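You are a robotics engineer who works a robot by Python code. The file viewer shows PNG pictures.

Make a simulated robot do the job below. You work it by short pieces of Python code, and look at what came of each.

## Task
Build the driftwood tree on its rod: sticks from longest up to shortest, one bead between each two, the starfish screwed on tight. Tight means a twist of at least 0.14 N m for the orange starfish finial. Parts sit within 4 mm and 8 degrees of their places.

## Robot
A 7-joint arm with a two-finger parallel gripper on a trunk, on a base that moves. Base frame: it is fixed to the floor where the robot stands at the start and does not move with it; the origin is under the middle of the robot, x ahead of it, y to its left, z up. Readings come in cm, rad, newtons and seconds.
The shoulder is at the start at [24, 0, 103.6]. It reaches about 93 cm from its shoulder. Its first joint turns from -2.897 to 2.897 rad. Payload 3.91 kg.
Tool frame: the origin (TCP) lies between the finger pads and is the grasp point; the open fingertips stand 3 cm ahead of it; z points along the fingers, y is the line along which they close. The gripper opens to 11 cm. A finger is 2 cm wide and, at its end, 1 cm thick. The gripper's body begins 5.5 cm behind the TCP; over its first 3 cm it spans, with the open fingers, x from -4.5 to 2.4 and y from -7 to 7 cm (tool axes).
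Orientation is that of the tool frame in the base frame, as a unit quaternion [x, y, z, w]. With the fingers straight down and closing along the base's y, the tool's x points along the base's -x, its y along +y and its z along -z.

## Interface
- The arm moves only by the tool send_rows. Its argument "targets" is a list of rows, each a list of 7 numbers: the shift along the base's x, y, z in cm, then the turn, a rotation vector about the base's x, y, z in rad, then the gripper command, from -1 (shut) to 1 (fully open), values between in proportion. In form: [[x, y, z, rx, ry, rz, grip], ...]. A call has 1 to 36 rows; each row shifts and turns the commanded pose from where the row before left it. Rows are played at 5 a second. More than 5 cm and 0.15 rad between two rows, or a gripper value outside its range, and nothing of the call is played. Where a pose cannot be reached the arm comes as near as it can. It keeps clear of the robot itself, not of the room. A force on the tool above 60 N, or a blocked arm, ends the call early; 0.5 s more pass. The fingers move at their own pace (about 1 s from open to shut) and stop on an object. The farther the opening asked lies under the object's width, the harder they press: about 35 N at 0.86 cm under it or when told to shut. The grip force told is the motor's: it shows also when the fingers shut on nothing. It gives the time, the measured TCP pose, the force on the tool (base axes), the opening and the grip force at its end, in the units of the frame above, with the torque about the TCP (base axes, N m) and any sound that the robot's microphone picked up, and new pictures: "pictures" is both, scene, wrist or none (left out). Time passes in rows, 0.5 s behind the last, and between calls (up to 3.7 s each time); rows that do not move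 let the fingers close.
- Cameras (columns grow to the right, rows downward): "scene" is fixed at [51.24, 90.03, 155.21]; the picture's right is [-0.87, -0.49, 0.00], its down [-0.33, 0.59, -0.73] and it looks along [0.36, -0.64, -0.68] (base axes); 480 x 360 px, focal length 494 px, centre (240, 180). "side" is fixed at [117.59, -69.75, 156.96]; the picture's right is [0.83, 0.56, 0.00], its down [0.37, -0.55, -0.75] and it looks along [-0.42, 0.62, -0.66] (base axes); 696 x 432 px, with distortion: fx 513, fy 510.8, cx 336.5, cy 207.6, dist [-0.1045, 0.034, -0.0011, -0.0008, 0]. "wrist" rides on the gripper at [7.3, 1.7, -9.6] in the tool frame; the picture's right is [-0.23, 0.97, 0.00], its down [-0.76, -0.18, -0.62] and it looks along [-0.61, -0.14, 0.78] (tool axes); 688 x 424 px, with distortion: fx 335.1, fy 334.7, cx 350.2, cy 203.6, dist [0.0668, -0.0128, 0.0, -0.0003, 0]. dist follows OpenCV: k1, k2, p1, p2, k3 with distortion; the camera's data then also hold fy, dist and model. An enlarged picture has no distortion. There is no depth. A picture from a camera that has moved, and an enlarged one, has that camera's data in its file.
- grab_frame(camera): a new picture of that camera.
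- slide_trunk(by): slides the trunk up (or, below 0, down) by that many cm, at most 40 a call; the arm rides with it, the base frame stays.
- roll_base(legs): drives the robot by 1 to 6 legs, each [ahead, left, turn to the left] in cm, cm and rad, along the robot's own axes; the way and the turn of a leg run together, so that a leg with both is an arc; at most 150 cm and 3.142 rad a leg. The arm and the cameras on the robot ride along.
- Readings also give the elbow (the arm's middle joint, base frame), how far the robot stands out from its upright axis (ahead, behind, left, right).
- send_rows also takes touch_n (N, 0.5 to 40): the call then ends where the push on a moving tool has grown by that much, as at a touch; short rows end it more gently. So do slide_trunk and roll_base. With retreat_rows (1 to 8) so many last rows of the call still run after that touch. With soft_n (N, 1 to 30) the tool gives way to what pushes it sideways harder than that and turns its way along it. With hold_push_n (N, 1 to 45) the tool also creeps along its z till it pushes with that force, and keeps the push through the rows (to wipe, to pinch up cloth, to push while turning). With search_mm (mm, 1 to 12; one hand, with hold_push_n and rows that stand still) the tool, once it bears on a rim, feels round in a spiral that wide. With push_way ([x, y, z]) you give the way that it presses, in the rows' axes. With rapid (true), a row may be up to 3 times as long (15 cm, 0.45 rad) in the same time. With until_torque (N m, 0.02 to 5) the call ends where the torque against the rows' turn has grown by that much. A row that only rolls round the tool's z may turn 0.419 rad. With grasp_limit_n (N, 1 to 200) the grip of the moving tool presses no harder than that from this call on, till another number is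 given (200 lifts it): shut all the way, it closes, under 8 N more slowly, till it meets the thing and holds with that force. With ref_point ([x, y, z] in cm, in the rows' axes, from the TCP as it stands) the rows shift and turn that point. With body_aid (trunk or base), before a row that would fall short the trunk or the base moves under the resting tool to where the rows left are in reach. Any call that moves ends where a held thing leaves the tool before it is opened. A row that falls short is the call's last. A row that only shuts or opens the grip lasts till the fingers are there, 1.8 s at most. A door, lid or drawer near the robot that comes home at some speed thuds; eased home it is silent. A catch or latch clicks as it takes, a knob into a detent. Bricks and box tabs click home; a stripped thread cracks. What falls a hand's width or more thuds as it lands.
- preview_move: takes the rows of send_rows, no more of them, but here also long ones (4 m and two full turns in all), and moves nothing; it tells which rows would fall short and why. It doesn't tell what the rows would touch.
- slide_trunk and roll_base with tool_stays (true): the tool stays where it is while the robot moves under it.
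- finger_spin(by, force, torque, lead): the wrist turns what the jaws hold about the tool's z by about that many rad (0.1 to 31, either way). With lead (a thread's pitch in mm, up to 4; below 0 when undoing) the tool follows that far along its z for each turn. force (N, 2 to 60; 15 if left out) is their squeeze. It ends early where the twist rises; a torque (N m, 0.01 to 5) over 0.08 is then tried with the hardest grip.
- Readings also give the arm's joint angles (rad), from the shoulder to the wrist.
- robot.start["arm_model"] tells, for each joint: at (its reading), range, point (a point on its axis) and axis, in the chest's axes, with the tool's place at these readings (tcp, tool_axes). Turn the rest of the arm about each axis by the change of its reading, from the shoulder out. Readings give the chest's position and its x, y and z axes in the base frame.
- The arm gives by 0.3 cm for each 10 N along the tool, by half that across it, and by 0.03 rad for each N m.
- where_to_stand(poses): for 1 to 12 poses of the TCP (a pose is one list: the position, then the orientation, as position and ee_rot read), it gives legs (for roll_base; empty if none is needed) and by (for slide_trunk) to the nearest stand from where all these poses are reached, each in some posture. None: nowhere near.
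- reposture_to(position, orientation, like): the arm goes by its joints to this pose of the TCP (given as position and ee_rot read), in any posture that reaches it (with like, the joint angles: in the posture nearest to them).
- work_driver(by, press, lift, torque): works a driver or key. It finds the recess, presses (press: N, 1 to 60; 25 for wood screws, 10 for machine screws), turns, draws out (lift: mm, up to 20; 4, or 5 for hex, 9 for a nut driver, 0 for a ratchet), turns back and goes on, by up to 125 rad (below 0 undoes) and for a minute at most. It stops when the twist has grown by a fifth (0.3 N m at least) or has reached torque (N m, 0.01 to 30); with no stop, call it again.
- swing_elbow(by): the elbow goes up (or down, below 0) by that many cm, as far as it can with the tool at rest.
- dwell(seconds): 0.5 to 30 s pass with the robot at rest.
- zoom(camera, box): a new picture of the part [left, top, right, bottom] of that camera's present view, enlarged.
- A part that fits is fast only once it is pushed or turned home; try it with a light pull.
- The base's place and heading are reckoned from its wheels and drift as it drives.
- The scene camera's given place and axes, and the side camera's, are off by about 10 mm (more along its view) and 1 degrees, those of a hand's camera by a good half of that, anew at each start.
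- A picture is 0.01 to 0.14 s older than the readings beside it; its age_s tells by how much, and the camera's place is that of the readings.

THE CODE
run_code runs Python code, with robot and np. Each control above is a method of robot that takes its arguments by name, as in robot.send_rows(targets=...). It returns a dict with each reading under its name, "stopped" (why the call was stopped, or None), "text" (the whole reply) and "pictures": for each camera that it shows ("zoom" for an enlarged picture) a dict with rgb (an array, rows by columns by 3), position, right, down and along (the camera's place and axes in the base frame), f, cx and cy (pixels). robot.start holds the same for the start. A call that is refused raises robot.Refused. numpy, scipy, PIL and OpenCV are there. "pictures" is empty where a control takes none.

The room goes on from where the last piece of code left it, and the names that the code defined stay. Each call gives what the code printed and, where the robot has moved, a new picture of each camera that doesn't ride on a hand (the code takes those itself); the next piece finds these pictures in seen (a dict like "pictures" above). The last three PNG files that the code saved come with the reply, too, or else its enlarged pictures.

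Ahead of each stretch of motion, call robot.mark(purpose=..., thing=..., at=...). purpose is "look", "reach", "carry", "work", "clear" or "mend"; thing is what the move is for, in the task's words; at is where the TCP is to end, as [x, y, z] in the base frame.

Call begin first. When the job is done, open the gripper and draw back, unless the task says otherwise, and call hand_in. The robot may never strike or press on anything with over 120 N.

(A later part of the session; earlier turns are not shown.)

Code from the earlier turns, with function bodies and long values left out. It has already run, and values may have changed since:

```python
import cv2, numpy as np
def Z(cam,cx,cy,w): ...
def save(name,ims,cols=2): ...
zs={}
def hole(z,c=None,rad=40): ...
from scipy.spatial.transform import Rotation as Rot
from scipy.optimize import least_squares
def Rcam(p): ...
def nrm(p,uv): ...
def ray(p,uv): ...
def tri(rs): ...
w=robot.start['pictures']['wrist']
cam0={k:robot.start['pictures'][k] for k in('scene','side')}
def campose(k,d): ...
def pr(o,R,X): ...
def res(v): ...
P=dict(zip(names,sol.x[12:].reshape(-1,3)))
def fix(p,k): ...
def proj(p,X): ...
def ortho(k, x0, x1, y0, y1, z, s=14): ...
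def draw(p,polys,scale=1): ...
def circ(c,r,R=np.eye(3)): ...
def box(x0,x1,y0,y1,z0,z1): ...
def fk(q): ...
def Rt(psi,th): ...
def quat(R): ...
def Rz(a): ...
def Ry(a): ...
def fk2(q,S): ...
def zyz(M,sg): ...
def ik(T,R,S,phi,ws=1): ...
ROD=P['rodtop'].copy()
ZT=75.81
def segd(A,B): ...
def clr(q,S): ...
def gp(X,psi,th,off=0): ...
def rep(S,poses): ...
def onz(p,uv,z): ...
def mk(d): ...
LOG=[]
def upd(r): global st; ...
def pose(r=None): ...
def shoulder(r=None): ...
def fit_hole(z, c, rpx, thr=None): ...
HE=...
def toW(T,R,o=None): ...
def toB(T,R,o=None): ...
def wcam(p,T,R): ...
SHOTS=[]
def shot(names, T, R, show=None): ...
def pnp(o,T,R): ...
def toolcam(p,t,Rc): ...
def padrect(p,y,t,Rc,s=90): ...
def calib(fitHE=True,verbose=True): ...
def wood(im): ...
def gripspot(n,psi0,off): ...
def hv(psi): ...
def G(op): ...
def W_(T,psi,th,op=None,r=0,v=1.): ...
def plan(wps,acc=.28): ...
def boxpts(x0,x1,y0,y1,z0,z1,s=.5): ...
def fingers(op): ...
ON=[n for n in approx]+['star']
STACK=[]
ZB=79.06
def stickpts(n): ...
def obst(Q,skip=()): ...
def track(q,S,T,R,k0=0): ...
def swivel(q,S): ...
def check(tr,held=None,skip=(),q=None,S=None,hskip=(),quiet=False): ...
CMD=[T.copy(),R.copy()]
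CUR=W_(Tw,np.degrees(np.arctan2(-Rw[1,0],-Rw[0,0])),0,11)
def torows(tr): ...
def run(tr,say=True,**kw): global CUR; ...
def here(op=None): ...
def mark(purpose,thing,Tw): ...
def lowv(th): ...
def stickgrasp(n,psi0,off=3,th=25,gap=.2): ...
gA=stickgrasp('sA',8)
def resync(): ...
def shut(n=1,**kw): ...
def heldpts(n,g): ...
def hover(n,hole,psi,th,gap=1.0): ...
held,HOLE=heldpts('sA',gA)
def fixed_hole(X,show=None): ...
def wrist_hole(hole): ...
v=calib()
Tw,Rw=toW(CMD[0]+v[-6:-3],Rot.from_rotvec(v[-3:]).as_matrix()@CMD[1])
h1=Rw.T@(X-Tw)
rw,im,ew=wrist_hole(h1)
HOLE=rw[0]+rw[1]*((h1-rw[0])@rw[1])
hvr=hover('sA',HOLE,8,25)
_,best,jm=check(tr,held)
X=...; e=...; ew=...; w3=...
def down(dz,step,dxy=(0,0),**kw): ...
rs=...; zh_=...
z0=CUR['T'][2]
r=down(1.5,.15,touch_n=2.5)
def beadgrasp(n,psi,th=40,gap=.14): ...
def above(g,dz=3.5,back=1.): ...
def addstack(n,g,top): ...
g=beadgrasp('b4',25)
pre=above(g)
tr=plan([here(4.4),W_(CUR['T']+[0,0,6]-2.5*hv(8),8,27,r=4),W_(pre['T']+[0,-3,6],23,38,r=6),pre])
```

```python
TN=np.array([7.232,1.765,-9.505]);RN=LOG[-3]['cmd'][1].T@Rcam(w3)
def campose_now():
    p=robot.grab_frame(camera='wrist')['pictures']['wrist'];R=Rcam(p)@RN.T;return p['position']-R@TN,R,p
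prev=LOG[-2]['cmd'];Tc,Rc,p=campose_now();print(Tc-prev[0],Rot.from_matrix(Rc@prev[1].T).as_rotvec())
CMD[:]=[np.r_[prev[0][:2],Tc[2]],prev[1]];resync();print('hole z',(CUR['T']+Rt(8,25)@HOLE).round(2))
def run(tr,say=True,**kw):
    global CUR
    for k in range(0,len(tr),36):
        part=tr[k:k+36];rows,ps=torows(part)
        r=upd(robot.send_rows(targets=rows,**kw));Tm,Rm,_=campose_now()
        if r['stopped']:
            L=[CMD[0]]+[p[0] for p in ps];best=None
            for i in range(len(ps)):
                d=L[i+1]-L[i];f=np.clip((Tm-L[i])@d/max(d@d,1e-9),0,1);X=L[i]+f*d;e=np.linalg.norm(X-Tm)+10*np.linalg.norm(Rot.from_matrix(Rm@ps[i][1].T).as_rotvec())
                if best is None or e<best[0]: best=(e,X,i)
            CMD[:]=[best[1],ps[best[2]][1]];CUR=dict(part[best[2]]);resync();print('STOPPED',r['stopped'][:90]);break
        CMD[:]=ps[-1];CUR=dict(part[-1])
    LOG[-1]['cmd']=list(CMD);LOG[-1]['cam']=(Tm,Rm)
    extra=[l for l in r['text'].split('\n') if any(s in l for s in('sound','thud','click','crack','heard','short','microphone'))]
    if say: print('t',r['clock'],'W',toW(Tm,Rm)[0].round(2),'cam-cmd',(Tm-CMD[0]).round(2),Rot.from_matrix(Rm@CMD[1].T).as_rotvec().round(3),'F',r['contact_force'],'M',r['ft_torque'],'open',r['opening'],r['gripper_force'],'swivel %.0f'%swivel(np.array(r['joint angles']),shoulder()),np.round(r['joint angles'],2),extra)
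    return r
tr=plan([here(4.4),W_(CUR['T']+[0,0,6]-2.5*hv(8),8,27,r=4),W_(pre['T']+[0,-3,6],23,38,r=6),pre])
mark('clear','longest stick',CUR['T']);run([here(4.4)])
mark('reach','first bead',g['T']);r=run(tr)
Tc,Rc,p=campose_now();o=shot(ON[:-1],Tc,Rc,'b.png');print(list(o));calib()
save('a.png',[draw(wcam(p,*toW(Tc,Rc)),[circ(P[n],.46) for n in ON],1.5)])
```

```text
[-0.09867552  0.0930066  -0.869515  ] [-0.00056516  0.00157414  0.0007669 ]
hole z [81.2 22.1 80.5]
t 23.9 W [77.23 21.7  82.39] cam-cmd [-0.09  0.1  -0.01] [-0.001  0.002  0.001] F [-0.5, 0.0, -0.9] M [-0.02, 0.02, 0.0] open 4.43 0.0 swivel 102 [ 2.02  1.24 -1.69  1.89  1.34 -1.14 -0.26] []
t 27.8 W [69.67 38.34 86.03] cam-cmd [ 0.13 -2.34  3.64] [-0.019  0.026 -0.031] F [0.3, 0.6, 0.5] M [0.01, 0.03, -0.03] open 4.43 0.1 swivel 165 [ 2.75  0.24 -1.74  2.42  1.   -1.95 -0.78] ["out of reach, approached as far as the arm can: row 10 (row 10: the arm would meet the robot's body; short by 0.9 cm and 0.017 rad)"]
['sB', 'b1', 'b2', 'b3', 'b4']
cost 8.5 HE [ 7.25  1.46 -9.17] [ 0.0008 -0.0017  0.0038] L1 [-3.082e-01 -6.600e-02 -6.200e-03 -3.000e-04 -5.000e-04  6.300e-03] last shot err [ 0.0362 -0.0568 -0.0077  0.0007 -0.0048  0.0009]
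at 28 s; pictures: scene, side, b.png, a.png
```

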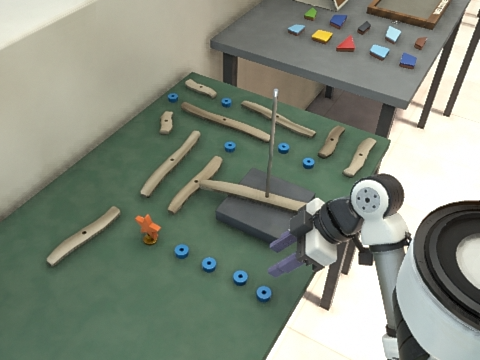

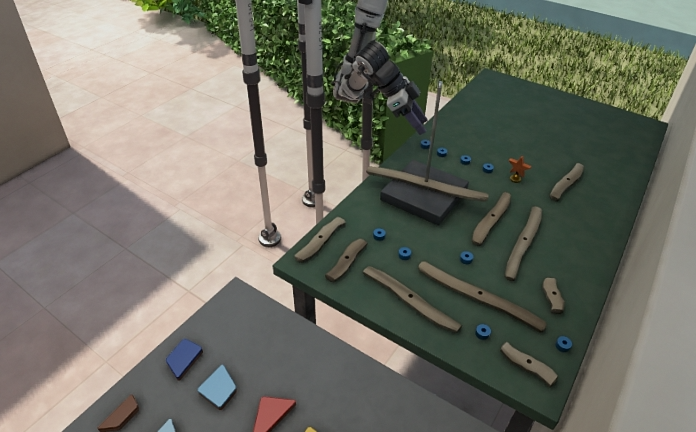

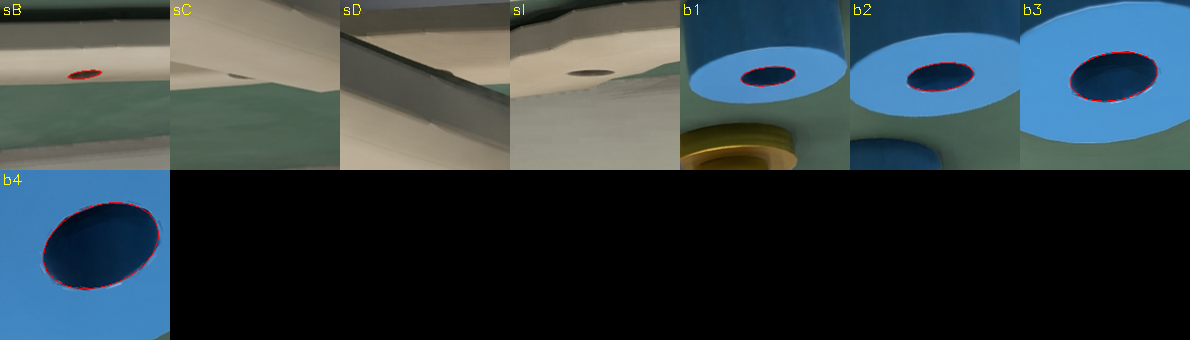

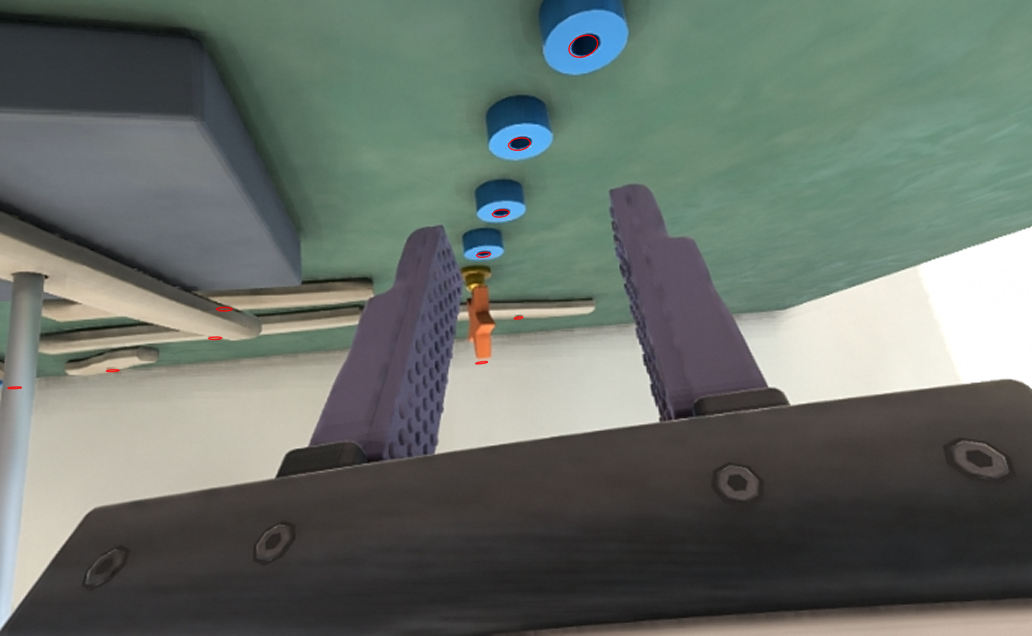

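```python
print(r['text']);print(r['stopped'])
print([ (toW(*toB(p['T'],np.eye(3)))[0]).round(2) for p in tr[8:]])
CMD[:]=[Tc,Rc];Tw,Rw=toW(Tc,Rc)
def angs(Rw): return np.degrees(np.arctan2(Rw[0,1]*-1,Rw[1,1])),np.degrees(np.arccos(-Rw[2,2]))
CUR=W_(Tw,*angs(Rw),4.4);print(CUR)
def prev_(tr):
    rows=torows(tr)[0]
    while len(rows)>36:
        new=[]
        for i in range(0,len(rows),2):
            c=rows[i:i+2]
            if len(c)==1: new.append(c[0]);continue
            new.append([*(np.array(c[0][:3])+c[1][:3]).tolist(),*(Rot.from_rotvec(c[1][3:6])*Rot.from_rotvec(c[0][3:6])).as_rotvec().tolist(),c[1][6]])
        rows=new
    return robot.preview_move(targets=rows)['text']
for n in('b4','b3','b2','b1'):
    for psi in(-15,5,25,45):
        g=beadgrasp(n,psi);tr=plan([here(),dict(above(g),r=2,v=1),dict(g,v=.4)]);q,b_,jm=check(tr,skip=(n,),quiet=True)
        print(n,psi,q.round(2),prev_(tr)[:150])
```

```text
clock: 27.8
position: [70.39, 38.49, 85.9]
ee_rot: [-0.188, 0.925, 0.064, 0.324]
contact_force: [0.3, 0.6, 0.5]
ft_torque: [0.01, 0.03, -0.03]
opening: 4.43
gripper_force: 0.1
joint angles: [2.751, 0.244, -1.744, 2.419, 0.998, -1.946, -0.784]
elbow: [38.94, 53.81, 79.4]
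out of reach, approached as far as the arm can: row 10 (row 10: the arm would meet the robot's body; short by 0.9 cm and 0.017 rad)
joints allow a turn about the tool's z of: [3.84, 0.0]
trunk travel left (down, up): [-65.8, 2.4]
robot x, y, heading: [20.99, 59.7, 0.001]
stands out: [52.8, 34.0, 34.0, 34.0]
chest position: [35.1, 60.05, 114.41]
chest axes: [[1.0, 0.0023, 0.0001], [-0.0023, 1.0, 0.0], [-0.0001, 0.0, 1.0]]
None
[array([69.88, 37.3 , 86.95]), array([69.6 , 39.04, 85.2 ]), array([69.53, 40.02, 83.68]), array([69.53, 40.51, 82.71]), array([69.53, 40.68, 82.39])]
{'T': array([69.72567091, 38.30551564, 86.01461844]), 'psi': np.float64(23.288228843668346), 'th': np.float64(38.25167260830588), 'op': 4.4, 'r': 0, 'v': 1.0}
b4 -15 [ 3.18  0.62 -2.59  2.55  0.41 -1.28 -0.09] would fall short: row 2, 3, 4, 5, 6, 7, 8, 9, 10, 11 (row 2: the arm would meet the robot's body; short by 0.4 cm and 0.052 rad; another posture of th
b4 5 [ 3.12  0.57 -2.39  2.47  0.77 -1.39 -0.51] would fall short: row 2, 3, 4, 5, 6, 7, 8 (row 2: the arm would meet the robot's body; short by 0.8 cm and 0.052 rad; another posture of the arm reach
b4 25 [ 2.99  0.46 -2.17  2.35  1.   -1.61 -0.85] would fall short: row 2, 3, 4, 5, 6 (row 2: the arm would meet the robot's body; short by 1.4 cm and 0.017 rad; another posture of the arm reaches the
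b4 45 [ 2.75  0.33 -1.89  2.22  1.09 -1.88 -1.14] would fall short: row 8, 9 (row 8: the arm would meet the robot's body; short by 1.5 cm and 0.0 rad; another posture of the arm reaches the last pose;
b3 -15 [ 2.98  0.46 -2.47  2.44  0.34 -1.35 -0.04] would fall short: row 2, 3, 4, 5, 6, 7, 8, 9, 10, 11 (row 2: the arm would meet the robot's body; short by 0.4 cm and 0.035 rad; another posture of th
b3 5 [ 2.93  0.41 -2.28  2.37  0.68 -1.44 -0.46] would fall short: row 2, 3, 4, 5, 6, 7, 8 (row 2: the arm would meet the robot's body; short by 0.7 cm and 0.035 rad; another posture of the arm reach
b3 25 [ 2.77  0.3  -2.01  2.25  0.9  -1.66 -0.83] would fall short: row 6, 7 (row 6: the arm would meet the robot's body; short by 0.8 cm and 0.0 rad; another posture of the arm reaches the last pose;
b3 45 [ 2.32  0.24 -1.53  2.1   1.01 -1.88 -1.12] every row is in reach
b2 -15 [ 2.76  0.27 -2.34  2.31  0.24 -1.41 -0.02] would fall short: row 3, 4, 5, 6, 7, 8, 9, 10, 11, 12 (row 3: the arm would meet the robot's body; short by 0.9 cm and 0.052 rad; another posture of t
b2 5 [ 2.68  0.22 -2.11  2.24  0.55 -1.49 -0.45] every row is in reach
b2 25 [ 2.23  0.09 -1.52  2.13  0.72 -1.72 -0.86] every row is in reach
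b2 45 [ 1.9   0.38 -1.32  1.97  1.06 -1.7  -0.99] every row is in reach
b1 -15 [ 2.57  0.03 -2.15  2.15  0.13 -1.44 -0.13] every row is in reach
b1 5 [ 2.44 -0.14 -1.79  2.09  0.32 -1.59 -0.67] every row is in reach
b1 25 [ 1.74  0.36 -1.29  1.97  0.83 -1.49 -0.63] every row is in reach
b1 45 [ 1.62  0.53 -1.22  1.81  1.11 -1.55 -0.91] every row is in reach
at 28 s; pictures: scene, side
```

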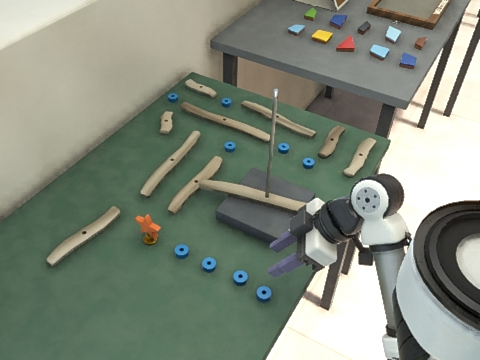

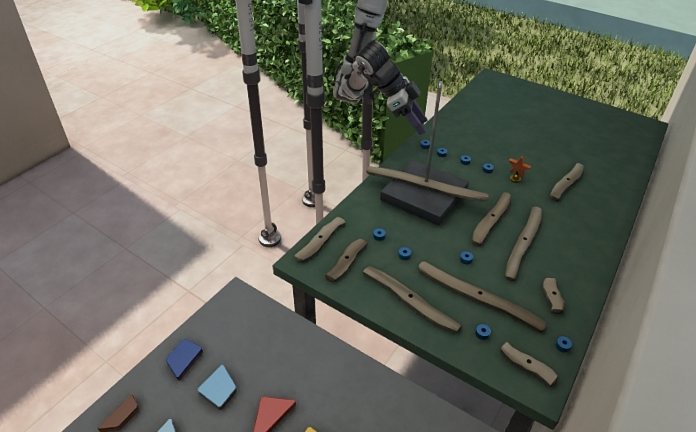

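```python
def carry(n,g,hole,psi,side=9):
    th=g['th'];hvr=hover(n,hole,psi,th);d=g['T'][:2]-hvr['T'][:2];d=np.r_[d/np.linalg.norm(d),0]
    return [dict(g,op=0,r=0,v=1),W_(g['T']+[0,0,9],g['psi'],th,r=7),W_(hvr['T']+side*d+[0,0,4.],psi,th,r=8),W_(hvr['T']+[0,0,3.],psi,th,r=3),dict(hvr,v=.4)]
g=beadgrasp('b2',35);pre=above(g);held,HOLE=heldpts('b2',g)
t1=plan([here(),W_(pre['T']+[-3,-1,2.5],33,40,r=3),pre]);t2=plan([pre,dict(g,v=.5)]);t3=plan(carry('b2',g,HOLE,35));t4=plan([t3[-1],W_(t3[-1]['T']-[0,0,27.4],35,40,v=.5)])
q,_,_=check(t1+t2,skip=('b2',));q,_,_=check(t3,held,skip=('b2',),q=q);check(t4,held,skip=('b2',),hskip=('rod',),q=q)
pv=prev_(t1+t2+t3+t4);print(pv)
if pv=='every row is in reach':
    mark('reach','first bead',g['T']);r=run(t1)
    Tc,Rc,p=campose_now();o=shot(ON[:-1],Tc,Rc,'b.png');print(list(o));v=calib()
    save('a.png',[draw(wcam(p,*toW(Tc,Rc)),[circ(P[n],.46) for n in ON],1.5)])
```

```text
12 rows; {'table': (0.14, 11), 'b1': (2.49, 11), 'b3': (2.59, 11), 'base': (2.8, 11), 'b4': (4.81, 11), 'arm-rod': (7.66, 11)} 
  joint margin [0.16 1.33 0.86 0.16 1.85 0.03 2.11] d 33-43 swivel 159-169 end 163 q [ 2.02  0.27 -1.39  2.05  0.92 -1.69 -0.89]
17 rows; {'held-table': (0.56, 0), 'table': (0.7, 0), 'held-rod': (1.38, 16), 'rod': (1.49, 16), 'b1': (2.78, 0), 'b3': (3.0, 0), 'base': (3.31, 0), 'held-b1': (3.73, 0), 'held-b3': (4.1, 0), 'arm-rod': (6.66, 4)} 
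  joint margin [0.86 0.99 1.19 0.4  1.2  0.1  2.13] d 40-54 swivel 143-162 end 144 q [ 1.58  1.13 -0.69  1.66  1.62 -1.9  -0.64]
15 rows; {'held-on_sA': (0.03, 14), 'on_sA': (0.17, 14), 'rod': (0.94, 6), 'held-base': (1.53, 14), 'base': (1.67, 14), 'held-table': (4.78, 14), 'table': (4.92, 14), 'arm-rod': (8.03, 13)} 
  joint margin [1.12 1.05 1.61 0.84 1.25 0.11 1.94] d 52-54 swivel 144-148 end 148 q [ 1.74  0.67 -0.95  1.64  1.25 -1.7  -1.06]
every row is in reach
t 29.9 W [82.17 39.7  82.35] cam-cmd [ 0.15 -0.08 -0.04] [ 0.002 -0.002 -0.001] F [0.0, -0.7, -0.2] M [0.0, -0.02, 0.0] open 4.43 0.0 swivel 153 [ 2.02  0.43 -1.42  2.11  1.06 -1.64 -0.75] []
['b2']
cost 13.7 HE [ 7.23  1.49 -9.17] [ 0.0008 -0.0021  0.0038] L1 [-3.637e-01 -6.610e-02 -4.780e-02 -1.000e-04  3.000e-04  6.400e-03] last shot err [-0.14    0.1036 -0.1143  0.0006  0.0013  0.0005]
at 30 s; pictures: scene, side, b.png, a.png
```

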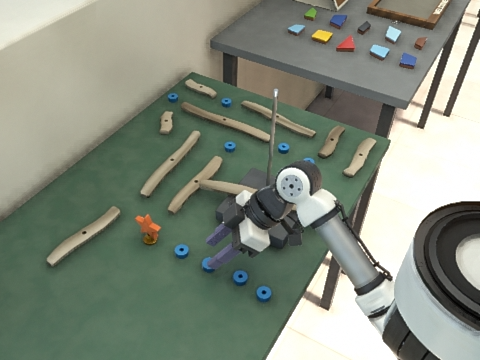

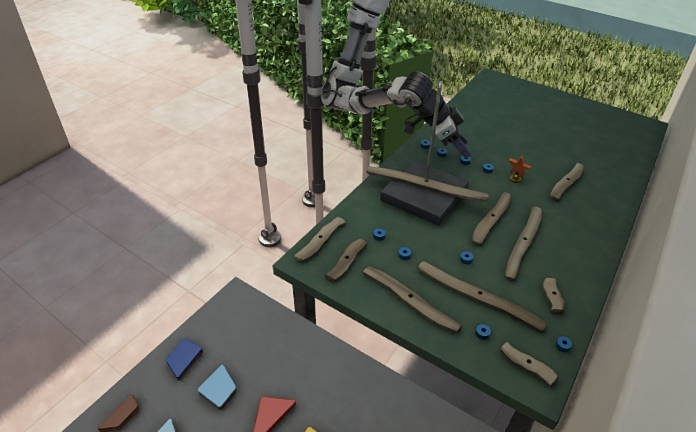

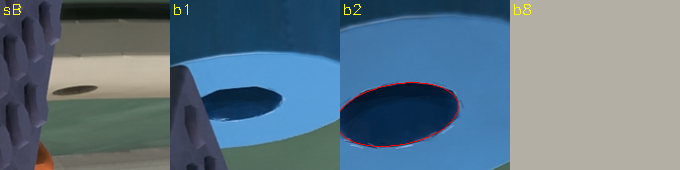

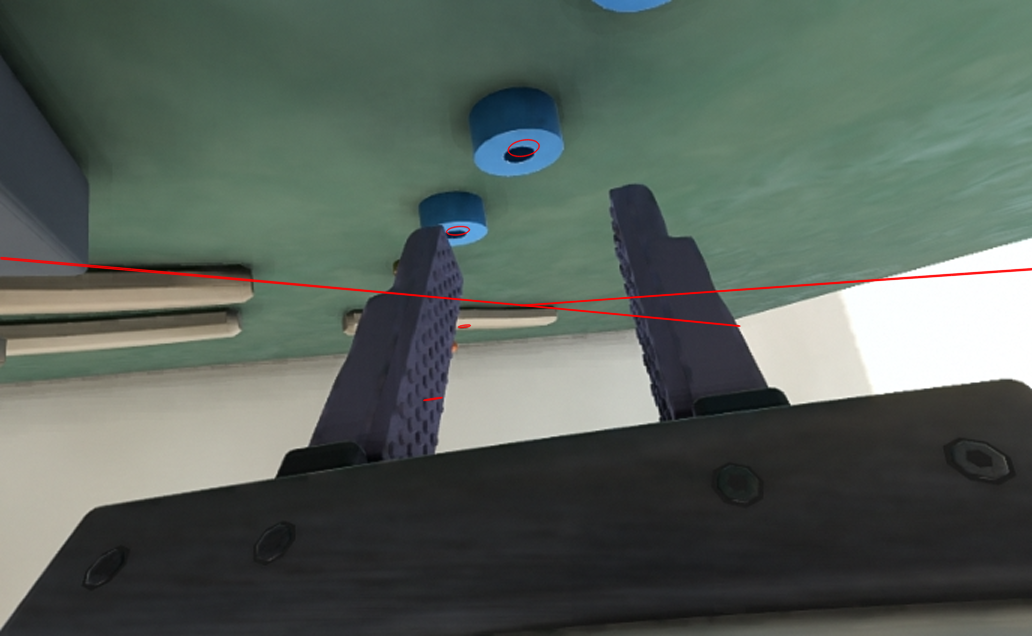

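```python
from scipy.ndimage import map_coordinates,gaussian_filter1d
BD=dict(r=1.35,h=1.3,rh=.46)
def beadmodel(c,ax,cam,dims,kinds=None):
    u=np.cross(ax,[0.3,1,0.1]);u/=np.linalg.norm(u);v=np.cross(ax,u);r,h,rh=dims
    t=np.linspace(0,2*np.pi,120,endpoint=False);e=np.outer(np.cos(t),u)+np.outer(np.sin(t),v);tg=np.outer(-np.sin(t),u)+np.outer(np.cos(t),v)
    X=[c+r*e,c-h*ax+r*e,c+rh*e[::2]];TG=[tg,tg,tg[::2]]
    d=cam['position']-c;dh=d-(d@ax)*ax;L=np.linalg.norm(dh);dh/=L;s=np.cross(ax,dh);al=np.arccos(r/L)
    zz=np.linspace(.12,.88,14)[:,None]
    for sg in(1,-1): X.append(c+r*(np.cos(al)*dh+sg*np.sin(al)*s)-zz*h*ax);TG.append(np.tile(ax,(14,1)))
    kind=np.r_[np.where(e@dh>r/L,1,0),np.where(e@dh>r/L+.1,0,-1),np.full(60,2),np.zeros(28)]
    return np.vstack(X),np.vstack(TG),kind
def blue(c): return (c[...,2]-c[...,0])/(c[...,2]+c[...,0]+10)
def purple(c): return (c[...,2]>1.15*c[...,1])&(c[...,0]>.88*c[...,1])
def fitbead(cams,c,ax=np.array([0,0,1.]),dims=None,free='c',prior=None,ranges=(.35,.15,.06,.04),show=True):
    dims=np.array(dims if dims is not None else [BD['r'],BD['h'],BD['rh']]);c=np.array(c,float);c0=c.copy()
    u=np.cross(ax,[0.3,1,0.1]);u/=np.linalg.norm(u);v=np.cross(ax,u);x=np.zeros(8)
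    def un(x):
        a_=ax+x[3]*u+x[4]*v;return c+x[:3],a_/np.linalg.norm(a_),dims+x[5:]
    for rg in ranges:
        E=[]
        for cam in cams:
            cc,aa,dd=un(x);X,TG,kind=beadmodel(cc,aa,cam,dd);uv=proj(cam,X);t=proj(cam,X+.01*TG)-uv;n=np.c_[t[:,1],-t[:,0]];n/=np.linalg.norm(n,axis=1)[:,None]
            ctr=np.where((kind>0)[:,None]|(np.arange(len(X))<120)[:,None],proj(cam,cc),proj(cam,cc-aa*dd[1]/2));n*=np.sign(((uv-ctr)*n).sum(1))[:,None]
            ppc=cam['f']/((cc-cam['position'])@cam['along']);Rg=max(3,int(rg*ppc));s=np.arange(-Rg-4,Rg+4.01,.5)
            Q=uv[:,None]+s[None,:,None]*n[:,None]-.5;H,W=cam['rgb'].shape[:2]
            pf=np.stack([map_coordinates(cam['rgb'][...,k].astype('f4'),[Q[...,1],Q[...,0]],order=1) for k in range(3)],-1)
            gm=np.linalg.norm(gaussian_filter1d(pf,2,axis=1,order=1),axis=2)[:,8:-8];pin=pf[:,2:-14];pout=pf[:,14:-2]
            k_=kind[:,None];lin=pin[...,2];lout=pout[...,2]
            okm=np.where(k_==0,(blue(pin)>.3)&(blue(pout)<.27)&~purple(pout),np.where(k_==1,(blue(pin)>.3)&(blue(pout)>.3)&(lin>1.12*lout),(k_==2)&(blue(pout)>.3)&(lout>1.25*lin)&~purple(pin)))
            j=(gm*okm).argmax(1);ii=np.arange(len(X));good=okm[ii,j]&(gm[ii,j]>1.2)&(j>0)&(j<gm.shape[1]-1)&(uv[:,0]>6)&(uv[:,0]<W-6)&(uv[:,1]>6)&(uv[:,1]<H-6)
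            j=np.clip(j,1,gm.shape[1]-2);a_,b_,c_=gm[ii,j-1],gm[ii,j],gm[ii,j+1];good&=(b_>=a_)&(b_>=c_)
            off=s[8:-8][j]+.25*np.clip((a_-c_)/np.minimum(a_-2*b_+c_,-1e-6),-1,1)
            E.append((good,uv+off[:,None]*n,n))
        idx=[0,1,2]+([3,4] if 'a' in free else [])+([5,6,7] if 'd' in free else [])
        def f(y):
            z=x.copy();z[idx]=y;cc,aa,dd=un(z);r=[(((proj(cam,beadmodel(cc,aa,cam,dd)[0])-e)*n).sum(1))[g] for cam,(g,e,n) in zip(cams,E)]
            r.append(z[:3]/1.);r.append(z[3:5]/.1)
            if prior is not None: r.append(prior(cc))
            return np.concatenate(r)
        s_=least_squares(f,x[idx],loss='soft_l1' if rg>.1 else 'cauchy',f_scale=.7);x[idx]=s_.x
    cc,aa,dd=un(x);ims=[]
    for cam,(g,e,n) in zip(cams,E):
        im=cam['rgb'].copy();X,_,kind=beadmodel(cc,aa,cam,dd)
        for p_,gg,k in zip(proj(cam,X),g,kind):
            if k>=0 and 0<=p_[0]<im.shape[1] and 0<=p_[1]<im.shape[0]: cv2.circle(im,(int(p_[0]),int(p_[1])),1,(255,0,0) if gg else (255,255,0),-1)
        ims.append(im)
    return dict(c=cc,ax=aa,dims=dd,n=[int(g.sum()) for g,_,_ in E],rms=float(np.median(np.abs(s_.fun))),ims=ims)
for n in('b1','b3','b5','b8'):
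    f=fitbead([fix(zs[n][0],'scene'),fix(zs[n][1],'side')],P[n],free='cd');print(n,(f['c']-P[n]).round(3),f['dims'].round(3),f['n'],round(f['rms'],2))
Tw,Rw=toW(*CMD);zb=wcam(Z('wrist',*proj(wcam(w,Tw,Rw),P['b2']-[0,0,.6]),130),Tw,Rw)
f2=fitbead([zb],P['b2'],ranges=(.5,.3,.15,.06,.04));print((f2['c']-P['b2']).round(3),f2['n'],f2['rms'])
f3=fitbead([zb],f2['c'],free='cad',prior=lambda c:(c-f2['c'])/.01);print(f3['ax'],f3['dims'],f3['rms'])
save('a.png',f['ims']+f2['ims'])
```

```text
b1 [ 0.003 -0.001 -0.003] [1.341 1.274 0.464] [246, 245] 0.14
b3 [ 0.005 -0.005 -0.003] [1.34  1.276 0.464] [243, 246] 0.14
b5 [-0.001  0.004 -0.004] [1.342 1.274 0.463] [244, 246] 0.13
b8 [ 0.     0.005 -0.004] [1.34  1.276 0.465] [245, 241] 0.18
[0.185 0.067 0.037] [242] 0.6293931418845488
[0.00321314 0.00273093 0.99999111] [1.35999988 1.27693212 0.47133561] 0.45329384371929327
at 30 s; pictures: a.png
```

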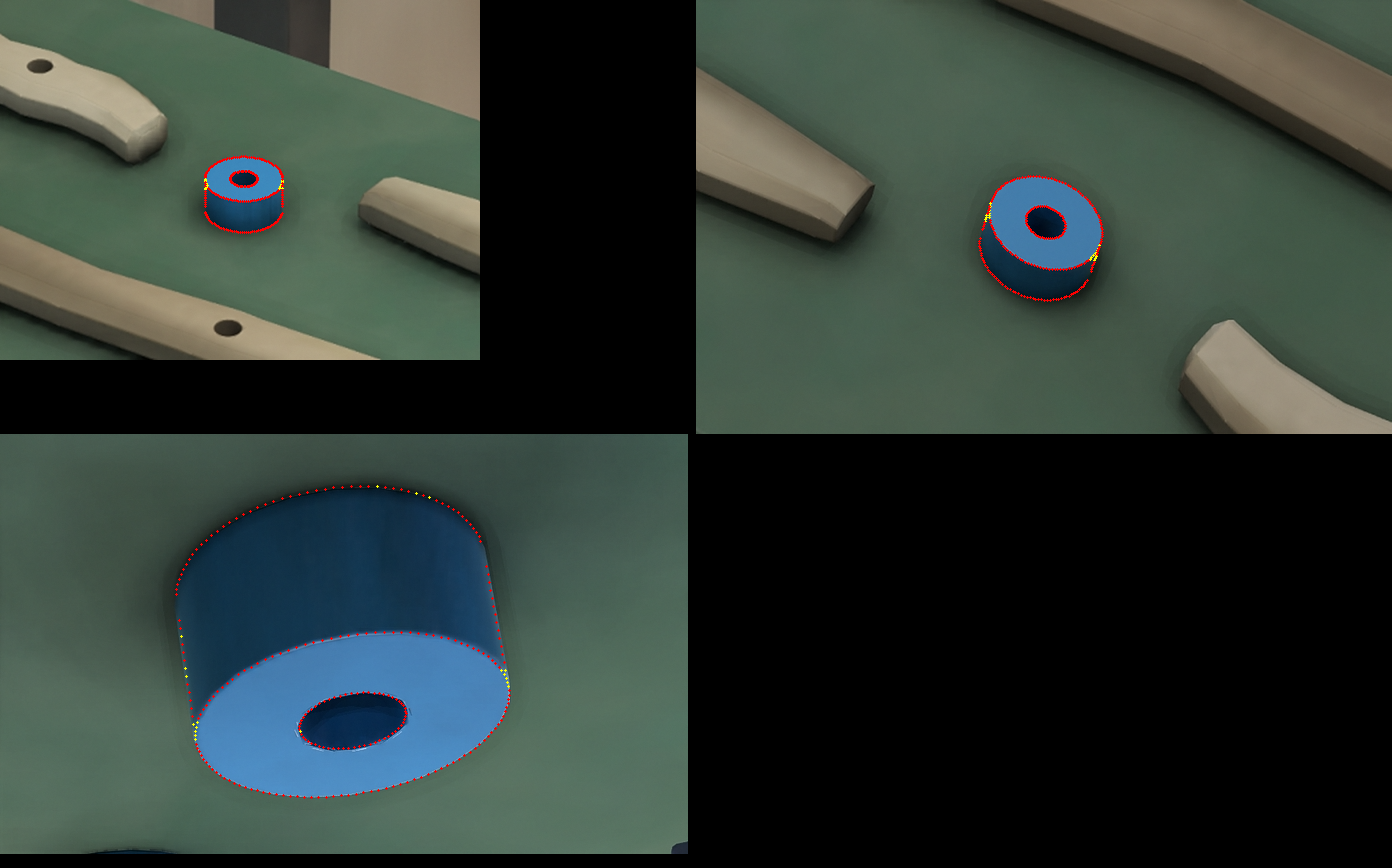

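```python
BD=dict(r=1.343,h=1.275,rh=.465)
f2=fitbead([zb],f2['c']);dlt=f2['c']-P['b2'];print(dlt.round(3),f2['n'],f2['rms'])
resync();g=beadgrasp('b2',35);g0=dict(g);g['T']=g['T']+dlt
t2=plan([here(),dict(g,v=.5)])
mark('reach','first bead',g['T']);r=run(t2+[dict(g,op=0)])
held,HOLE=heldpts('b2',g0);print(HOLE)
def inhand_bead(hole,th):
    pc=toolcam(w,HE['t'],HE['R']);ax=Rt(0,th).T@[0,0,1.];z=toolcam(Z('wrist',*proj(pc,hole-.6*ax),125),HE['t'],HE['R'])
    f=fitbead([z],hole,ax,free='ca');f['z']=z
    print('in hand',f['c'].round(3),'off(h,l,up)',(Rt(0,th)@(f['c']-hole)).round(3),'axis',(Rt(0,th)@f['ax']).round(3),f['n'],round(f['rms'],2));return f
fi=inhand_bead(HOLE,40)
save('a.png',fi['ims']+[Z('scene',209,262,60),Z('side',466,158,87)])
```

```text
[0.084 0.014 0.098] [246] 0.48534883695484143
t 31.8 W [82.82 40.35 78.83] cam-cmd [-0.1  -0.02 -0.16] [ 0.003 -0.001 -0.002] F [0.3, -1.4, 3.2] M [-0.01, -0.07, -0.05] open 2.42 35.1 swivel 155 [ 2.07  0.39 -1.51  2.06  1.   -1.58 -0.81] []
[ 1.87673695e-01 -4.92263385e-16  2.16831558e+00]
in hand [-0.107 -0.118  2.778] off(h,l,up) [ 0.618 -0.118 -0.278] axis [ 0.089 -0.01   0.996] [86] 0.72
at 32 s; pictures: scene, side, a.png
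```

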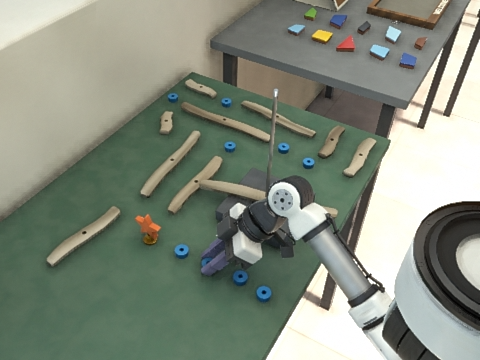

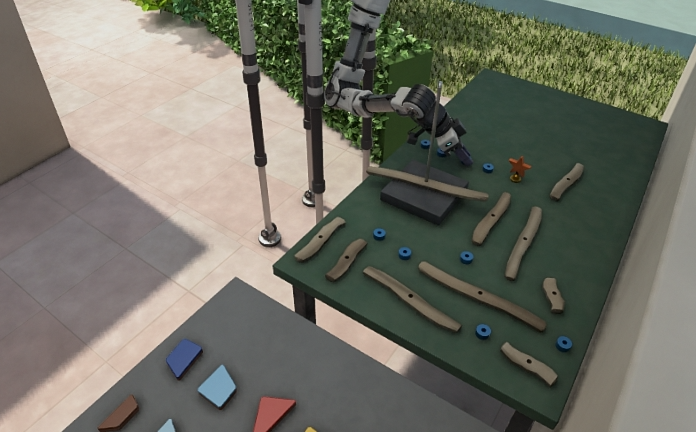

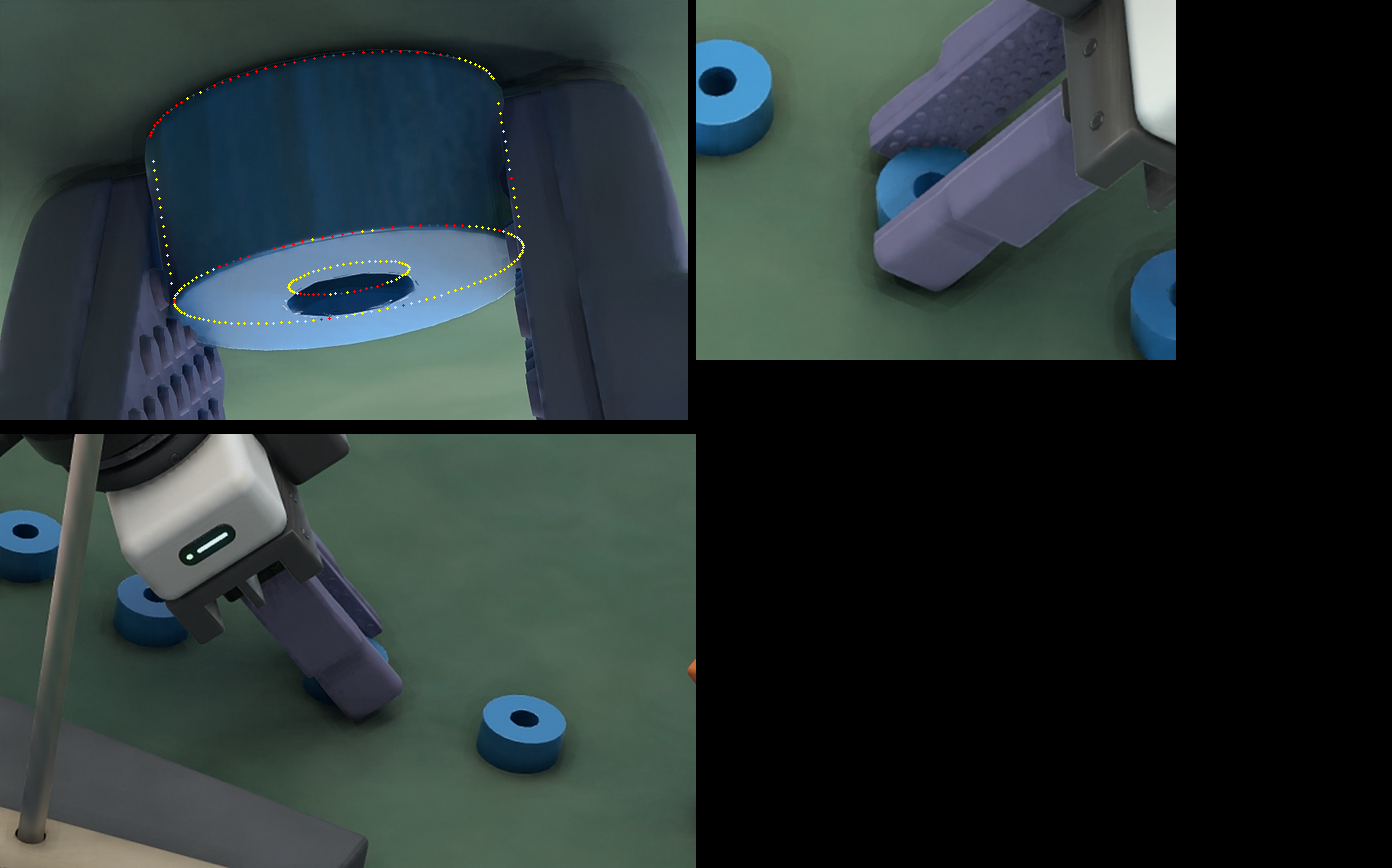

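```python
def blue(c): return np.where((c[...,1]>1.12*c[...,0])&(c[...,2]>1.12*c[...,1]),.5,0)
def purple(c): return (c[...,2]>1.1*c[...,1])&(c[...,0]>=c[...,1]/1.12)
def inhand_bead(hole,th,z=None):
    pc=toolcam(w,HE['t'],HE['R']);ax=Rt(0,th).T@[0,0,1.];z=z or toolcam(Z('wrist',*proj(pc,hole-.6*ax),125),HE['t'],HE['R'])
    f=fitbead([z],hole,ax,free='c',ranges=(.3,.2,.12));f=fitbead([z],f['c'],ax,free='ca',ranges=(.15,.1,.06,.04));f['z']=z
    print('in hand',f['c'].round(3),'off(h,l,up)',(Rt(0,th)@(f['c']-hole)).round(3),'axis',(Rt(0,th)@f['ax']).round(3),f['n'],round(f['rms'],2));return f
fi=inhand_bead(HOLE,40,fi['z'])
save('a.png',fi['ims'])
```

```text
in hand [ 0.112 -0.059  2.187] off(h,l,up) [ 0.07  -0.059  0.034] axis [ 0.023 -0.     1.   ] [183] 0.43
at 32 s; pictures: a.png
```

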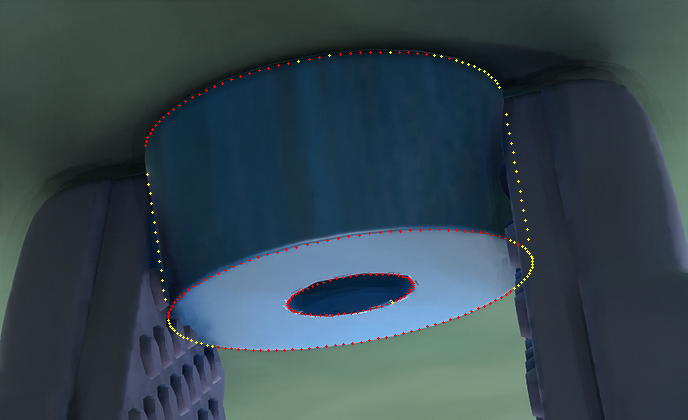

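```python
HOLE=fi['c'];ON.remove('b2');resync();gB=dict(here())
t3=plan(carry('b2',here(),HOLE,35));q,best,jm=check(t3,held);pv=prev_(t3);print(pv)
def hover_bead(hole,th):
    Tw,Rw=toW(*CMD);X=Tw+Rw@hole;fi=inhand_bead(hole,th);ax=Rw@fi['ax']
    cams=[fix(Z(k,*proj(fix(cam0[k],k),X-[0,0,1]),wd),k) for k,wd in(('scene',60),('side',87))]
    f=fitbead(cams,Tw+Rw@fi['c'],ax,ranges=(.3,.2,.1,.06))
    print('fixed cams: top-rod',(f['c']-ROD).round(3),'bottom-rod',(f['c']-1.3*ax-ROD).round(3),f['n'],round(f['rms'],2),'| by reckoning',(Tw+Rw@fi['c']-ROD).round(3))
    zr=wcam(Z('wrist',*proj(wcam(w,Tw,Rw),ROD+[0,0,.3]),190),Tw,Rw)
    d=f['c']-(Tw+Rw@fi['c']);zr2=dict(zr);zr2['position']=zr['position']+d
    im=draw(zr2,[circ(ROD,.28),circ(ROD-[0,0,.12],.4),circ(ROD-[0,0,1.2],.4),circ(ROD-[0,0,2],.4)])
    return f,fi,f['ims']+fi['ims']+[im],ax
if pv=='every row is in reach':
    mark('carry','first bead',t3[-1]['T']);r=run(t3)
    f,fi,ims,ax=hover_bead(HOLE,40);save('a.png',ims)
```

```text
17 rows; {'held-table': (0.66, 0), 'table': (0.8, 0), 'held-rod': (1.29, 16), 'rod': (1.43, 16), 'b1': (2.72, 0), 'b3': (3.12, 0), 'base': (3.41, 0), 'held-b1': (3.65, 0), 'held-b3': (4.18, 0), 'arm-rod': (6.62, 4)} 
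  joint margin [0.83 0.96 1.08 0.4  1.16 0.14 2.2 ] d 40-54 swivel 140-154 end 141 q [ 1.61  1.16 -0.74  1.67  1.65 -1.86 -0.64]
every row is in reach
t 35.6 W [ 79.97  21.5  110.92] cam-cmd [-0.07  0.12 -0.12] [0.005 0.001 0.001] F [0.5, 0.7, -0.5] M [-0.01, 0.02, 0.03] open 2.42 35.1 swivel 133 [ 1.7   1.23 -0.85  1.67  1.75 -1.76 -0.64] []
in hand [ 0.157 -0.049  2.125] off(h,l,up) [-0.075  0.01   0.018] axis [ 0.025 -0.001  1.   ] [194] 0.55
fixed cams: top-rod [-0.105 -0.062  2.202] bottom-rod [-0.132 -0.08   0.902] [56, 37] 0.22 | by reckoning [-0.067 -0.035  2.318]
at 36 s; pictures: scene, side, a.png
```

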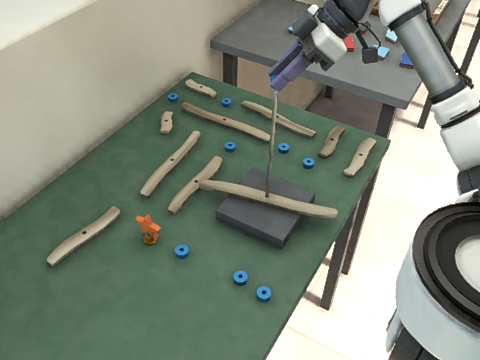

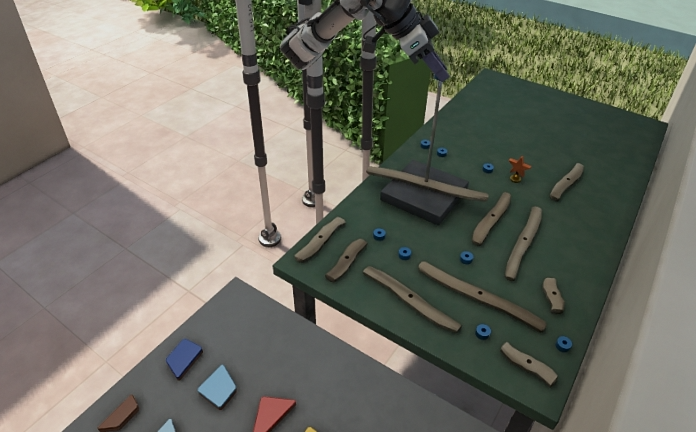

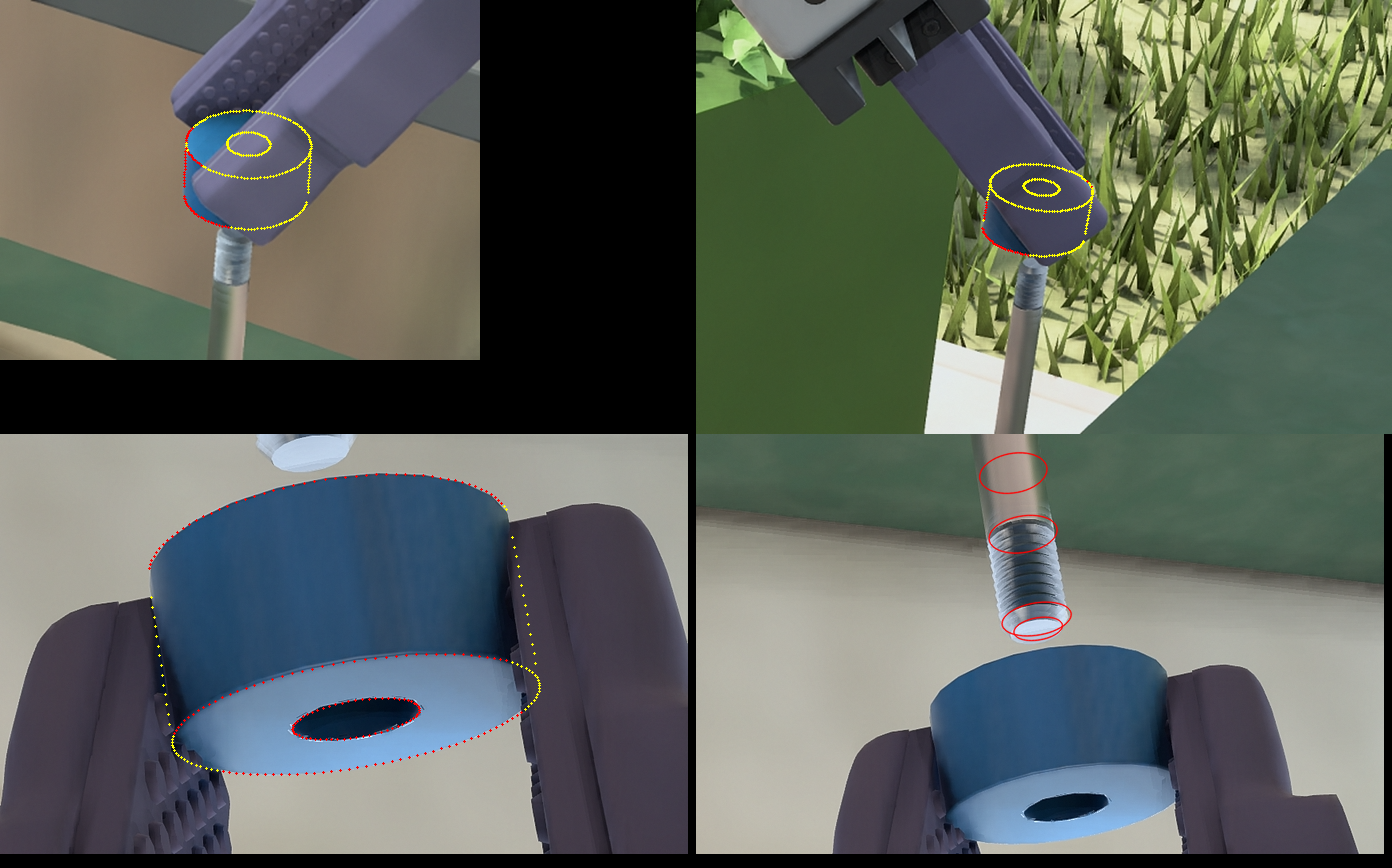

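```python
ZB=79.03;TOP=ZB+1.5
def thread(thing,n,ztop,dxy,seat_gap=.15,held=None):
    # ztop: present height of the part's top face
    h=1.5 if n[0]=='s' else 1.3;goal=TOP+h+seat_gap;Tg=CUR['T']+[dxy[0],dxy[1],goal-ztop]
    d1=min(ztop-(ROD[2]-.5),ztop-goal)
    t2=plan([W_(CUR['T']+[dxy[0],dxy[1],-d1],CUR['psi'],CUR['th'],0),W_(Tg,CUR['psi'],CUR['th'],v=.5)]) if ztop-goal-d1>.05 else []
    if t2:
        check(t2,held,hskip=('rod',));pv=prev_([W_(CUR['T']+[dxy[0],dxy[1],-d1],CUR['psi'],CUR['th'],0)]+t2)
        if pv!='every row is in reach': print(pv);return False
    mark('carry',thing,Tg)
    r=down(d1,.45,dxy,touch_n=5)
    if r['stopped'] or np.linalg.norm(r['contact_force'])>5: return False
    if t2: r=run(t2)
    return not r['stopped']
def look_seat(n):
    h=1.5 if n[0]=='s' else 1.3;X=np.r_[ROD[:2],TOP+h]
    ims=[draw(z,[circ(X,.46)]) for z in(fix(Z(k,*proj(fix(cam0[k],k),X),wd),k) for k,wd in(('scene',60),('side',87)))]
    save('a.png',ims+[Z('wrist',360,180,260)])
ok=thread('first bead','b2',f['c'][2],(.135,.05),held=held);print(ok);look_seat('b2')
```

```text
14 rows; {'held-on_sA': (0.18, 13), 'on_sA': (0.32, 13), 'rod': (0.87, 4), 'held-base': (1.71, 13), 'base': (1.85, 13), 'held-table': (4.93, 13), 'arm-rod': (7.96, 8)} 
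  joint margin [1.01 0.99 1.4  0.83 1.16 0.27 1.99] d 52-54 swivel 133-137 end 137 q [ 1.85  0.79 -1.17  1.65  1.39 -1.56 -1.02]
t 37.4 W [ 80.21  21.45 108.2 ] cam-cmd [ 0.04  0.02 -0.13] [ 0.004 -0.     0.   ] F [0.0, -0.5, -0.9] M [0.0, 0.02, -0.05] open 2.42 34.5 swivel 134 [ 1.71  1.18 -0.88  1.69  1.7  -1.75 -0.67] []
t 40.6 W [80.31 21.42 83.74] cam-cmd [ 0.14 -0.01 -0.09] [0.005 0.001 0.   ] F [-0.9, 0.0, -0.2] M [0.02, -0.01, 0.02] open 2.42 34.7 swivel 138 [ 1.85  0.78 -1.16  1.64  1.38 -1.57 -1.02] []
True
at 41 s; pictures: scene, side, a.png
```

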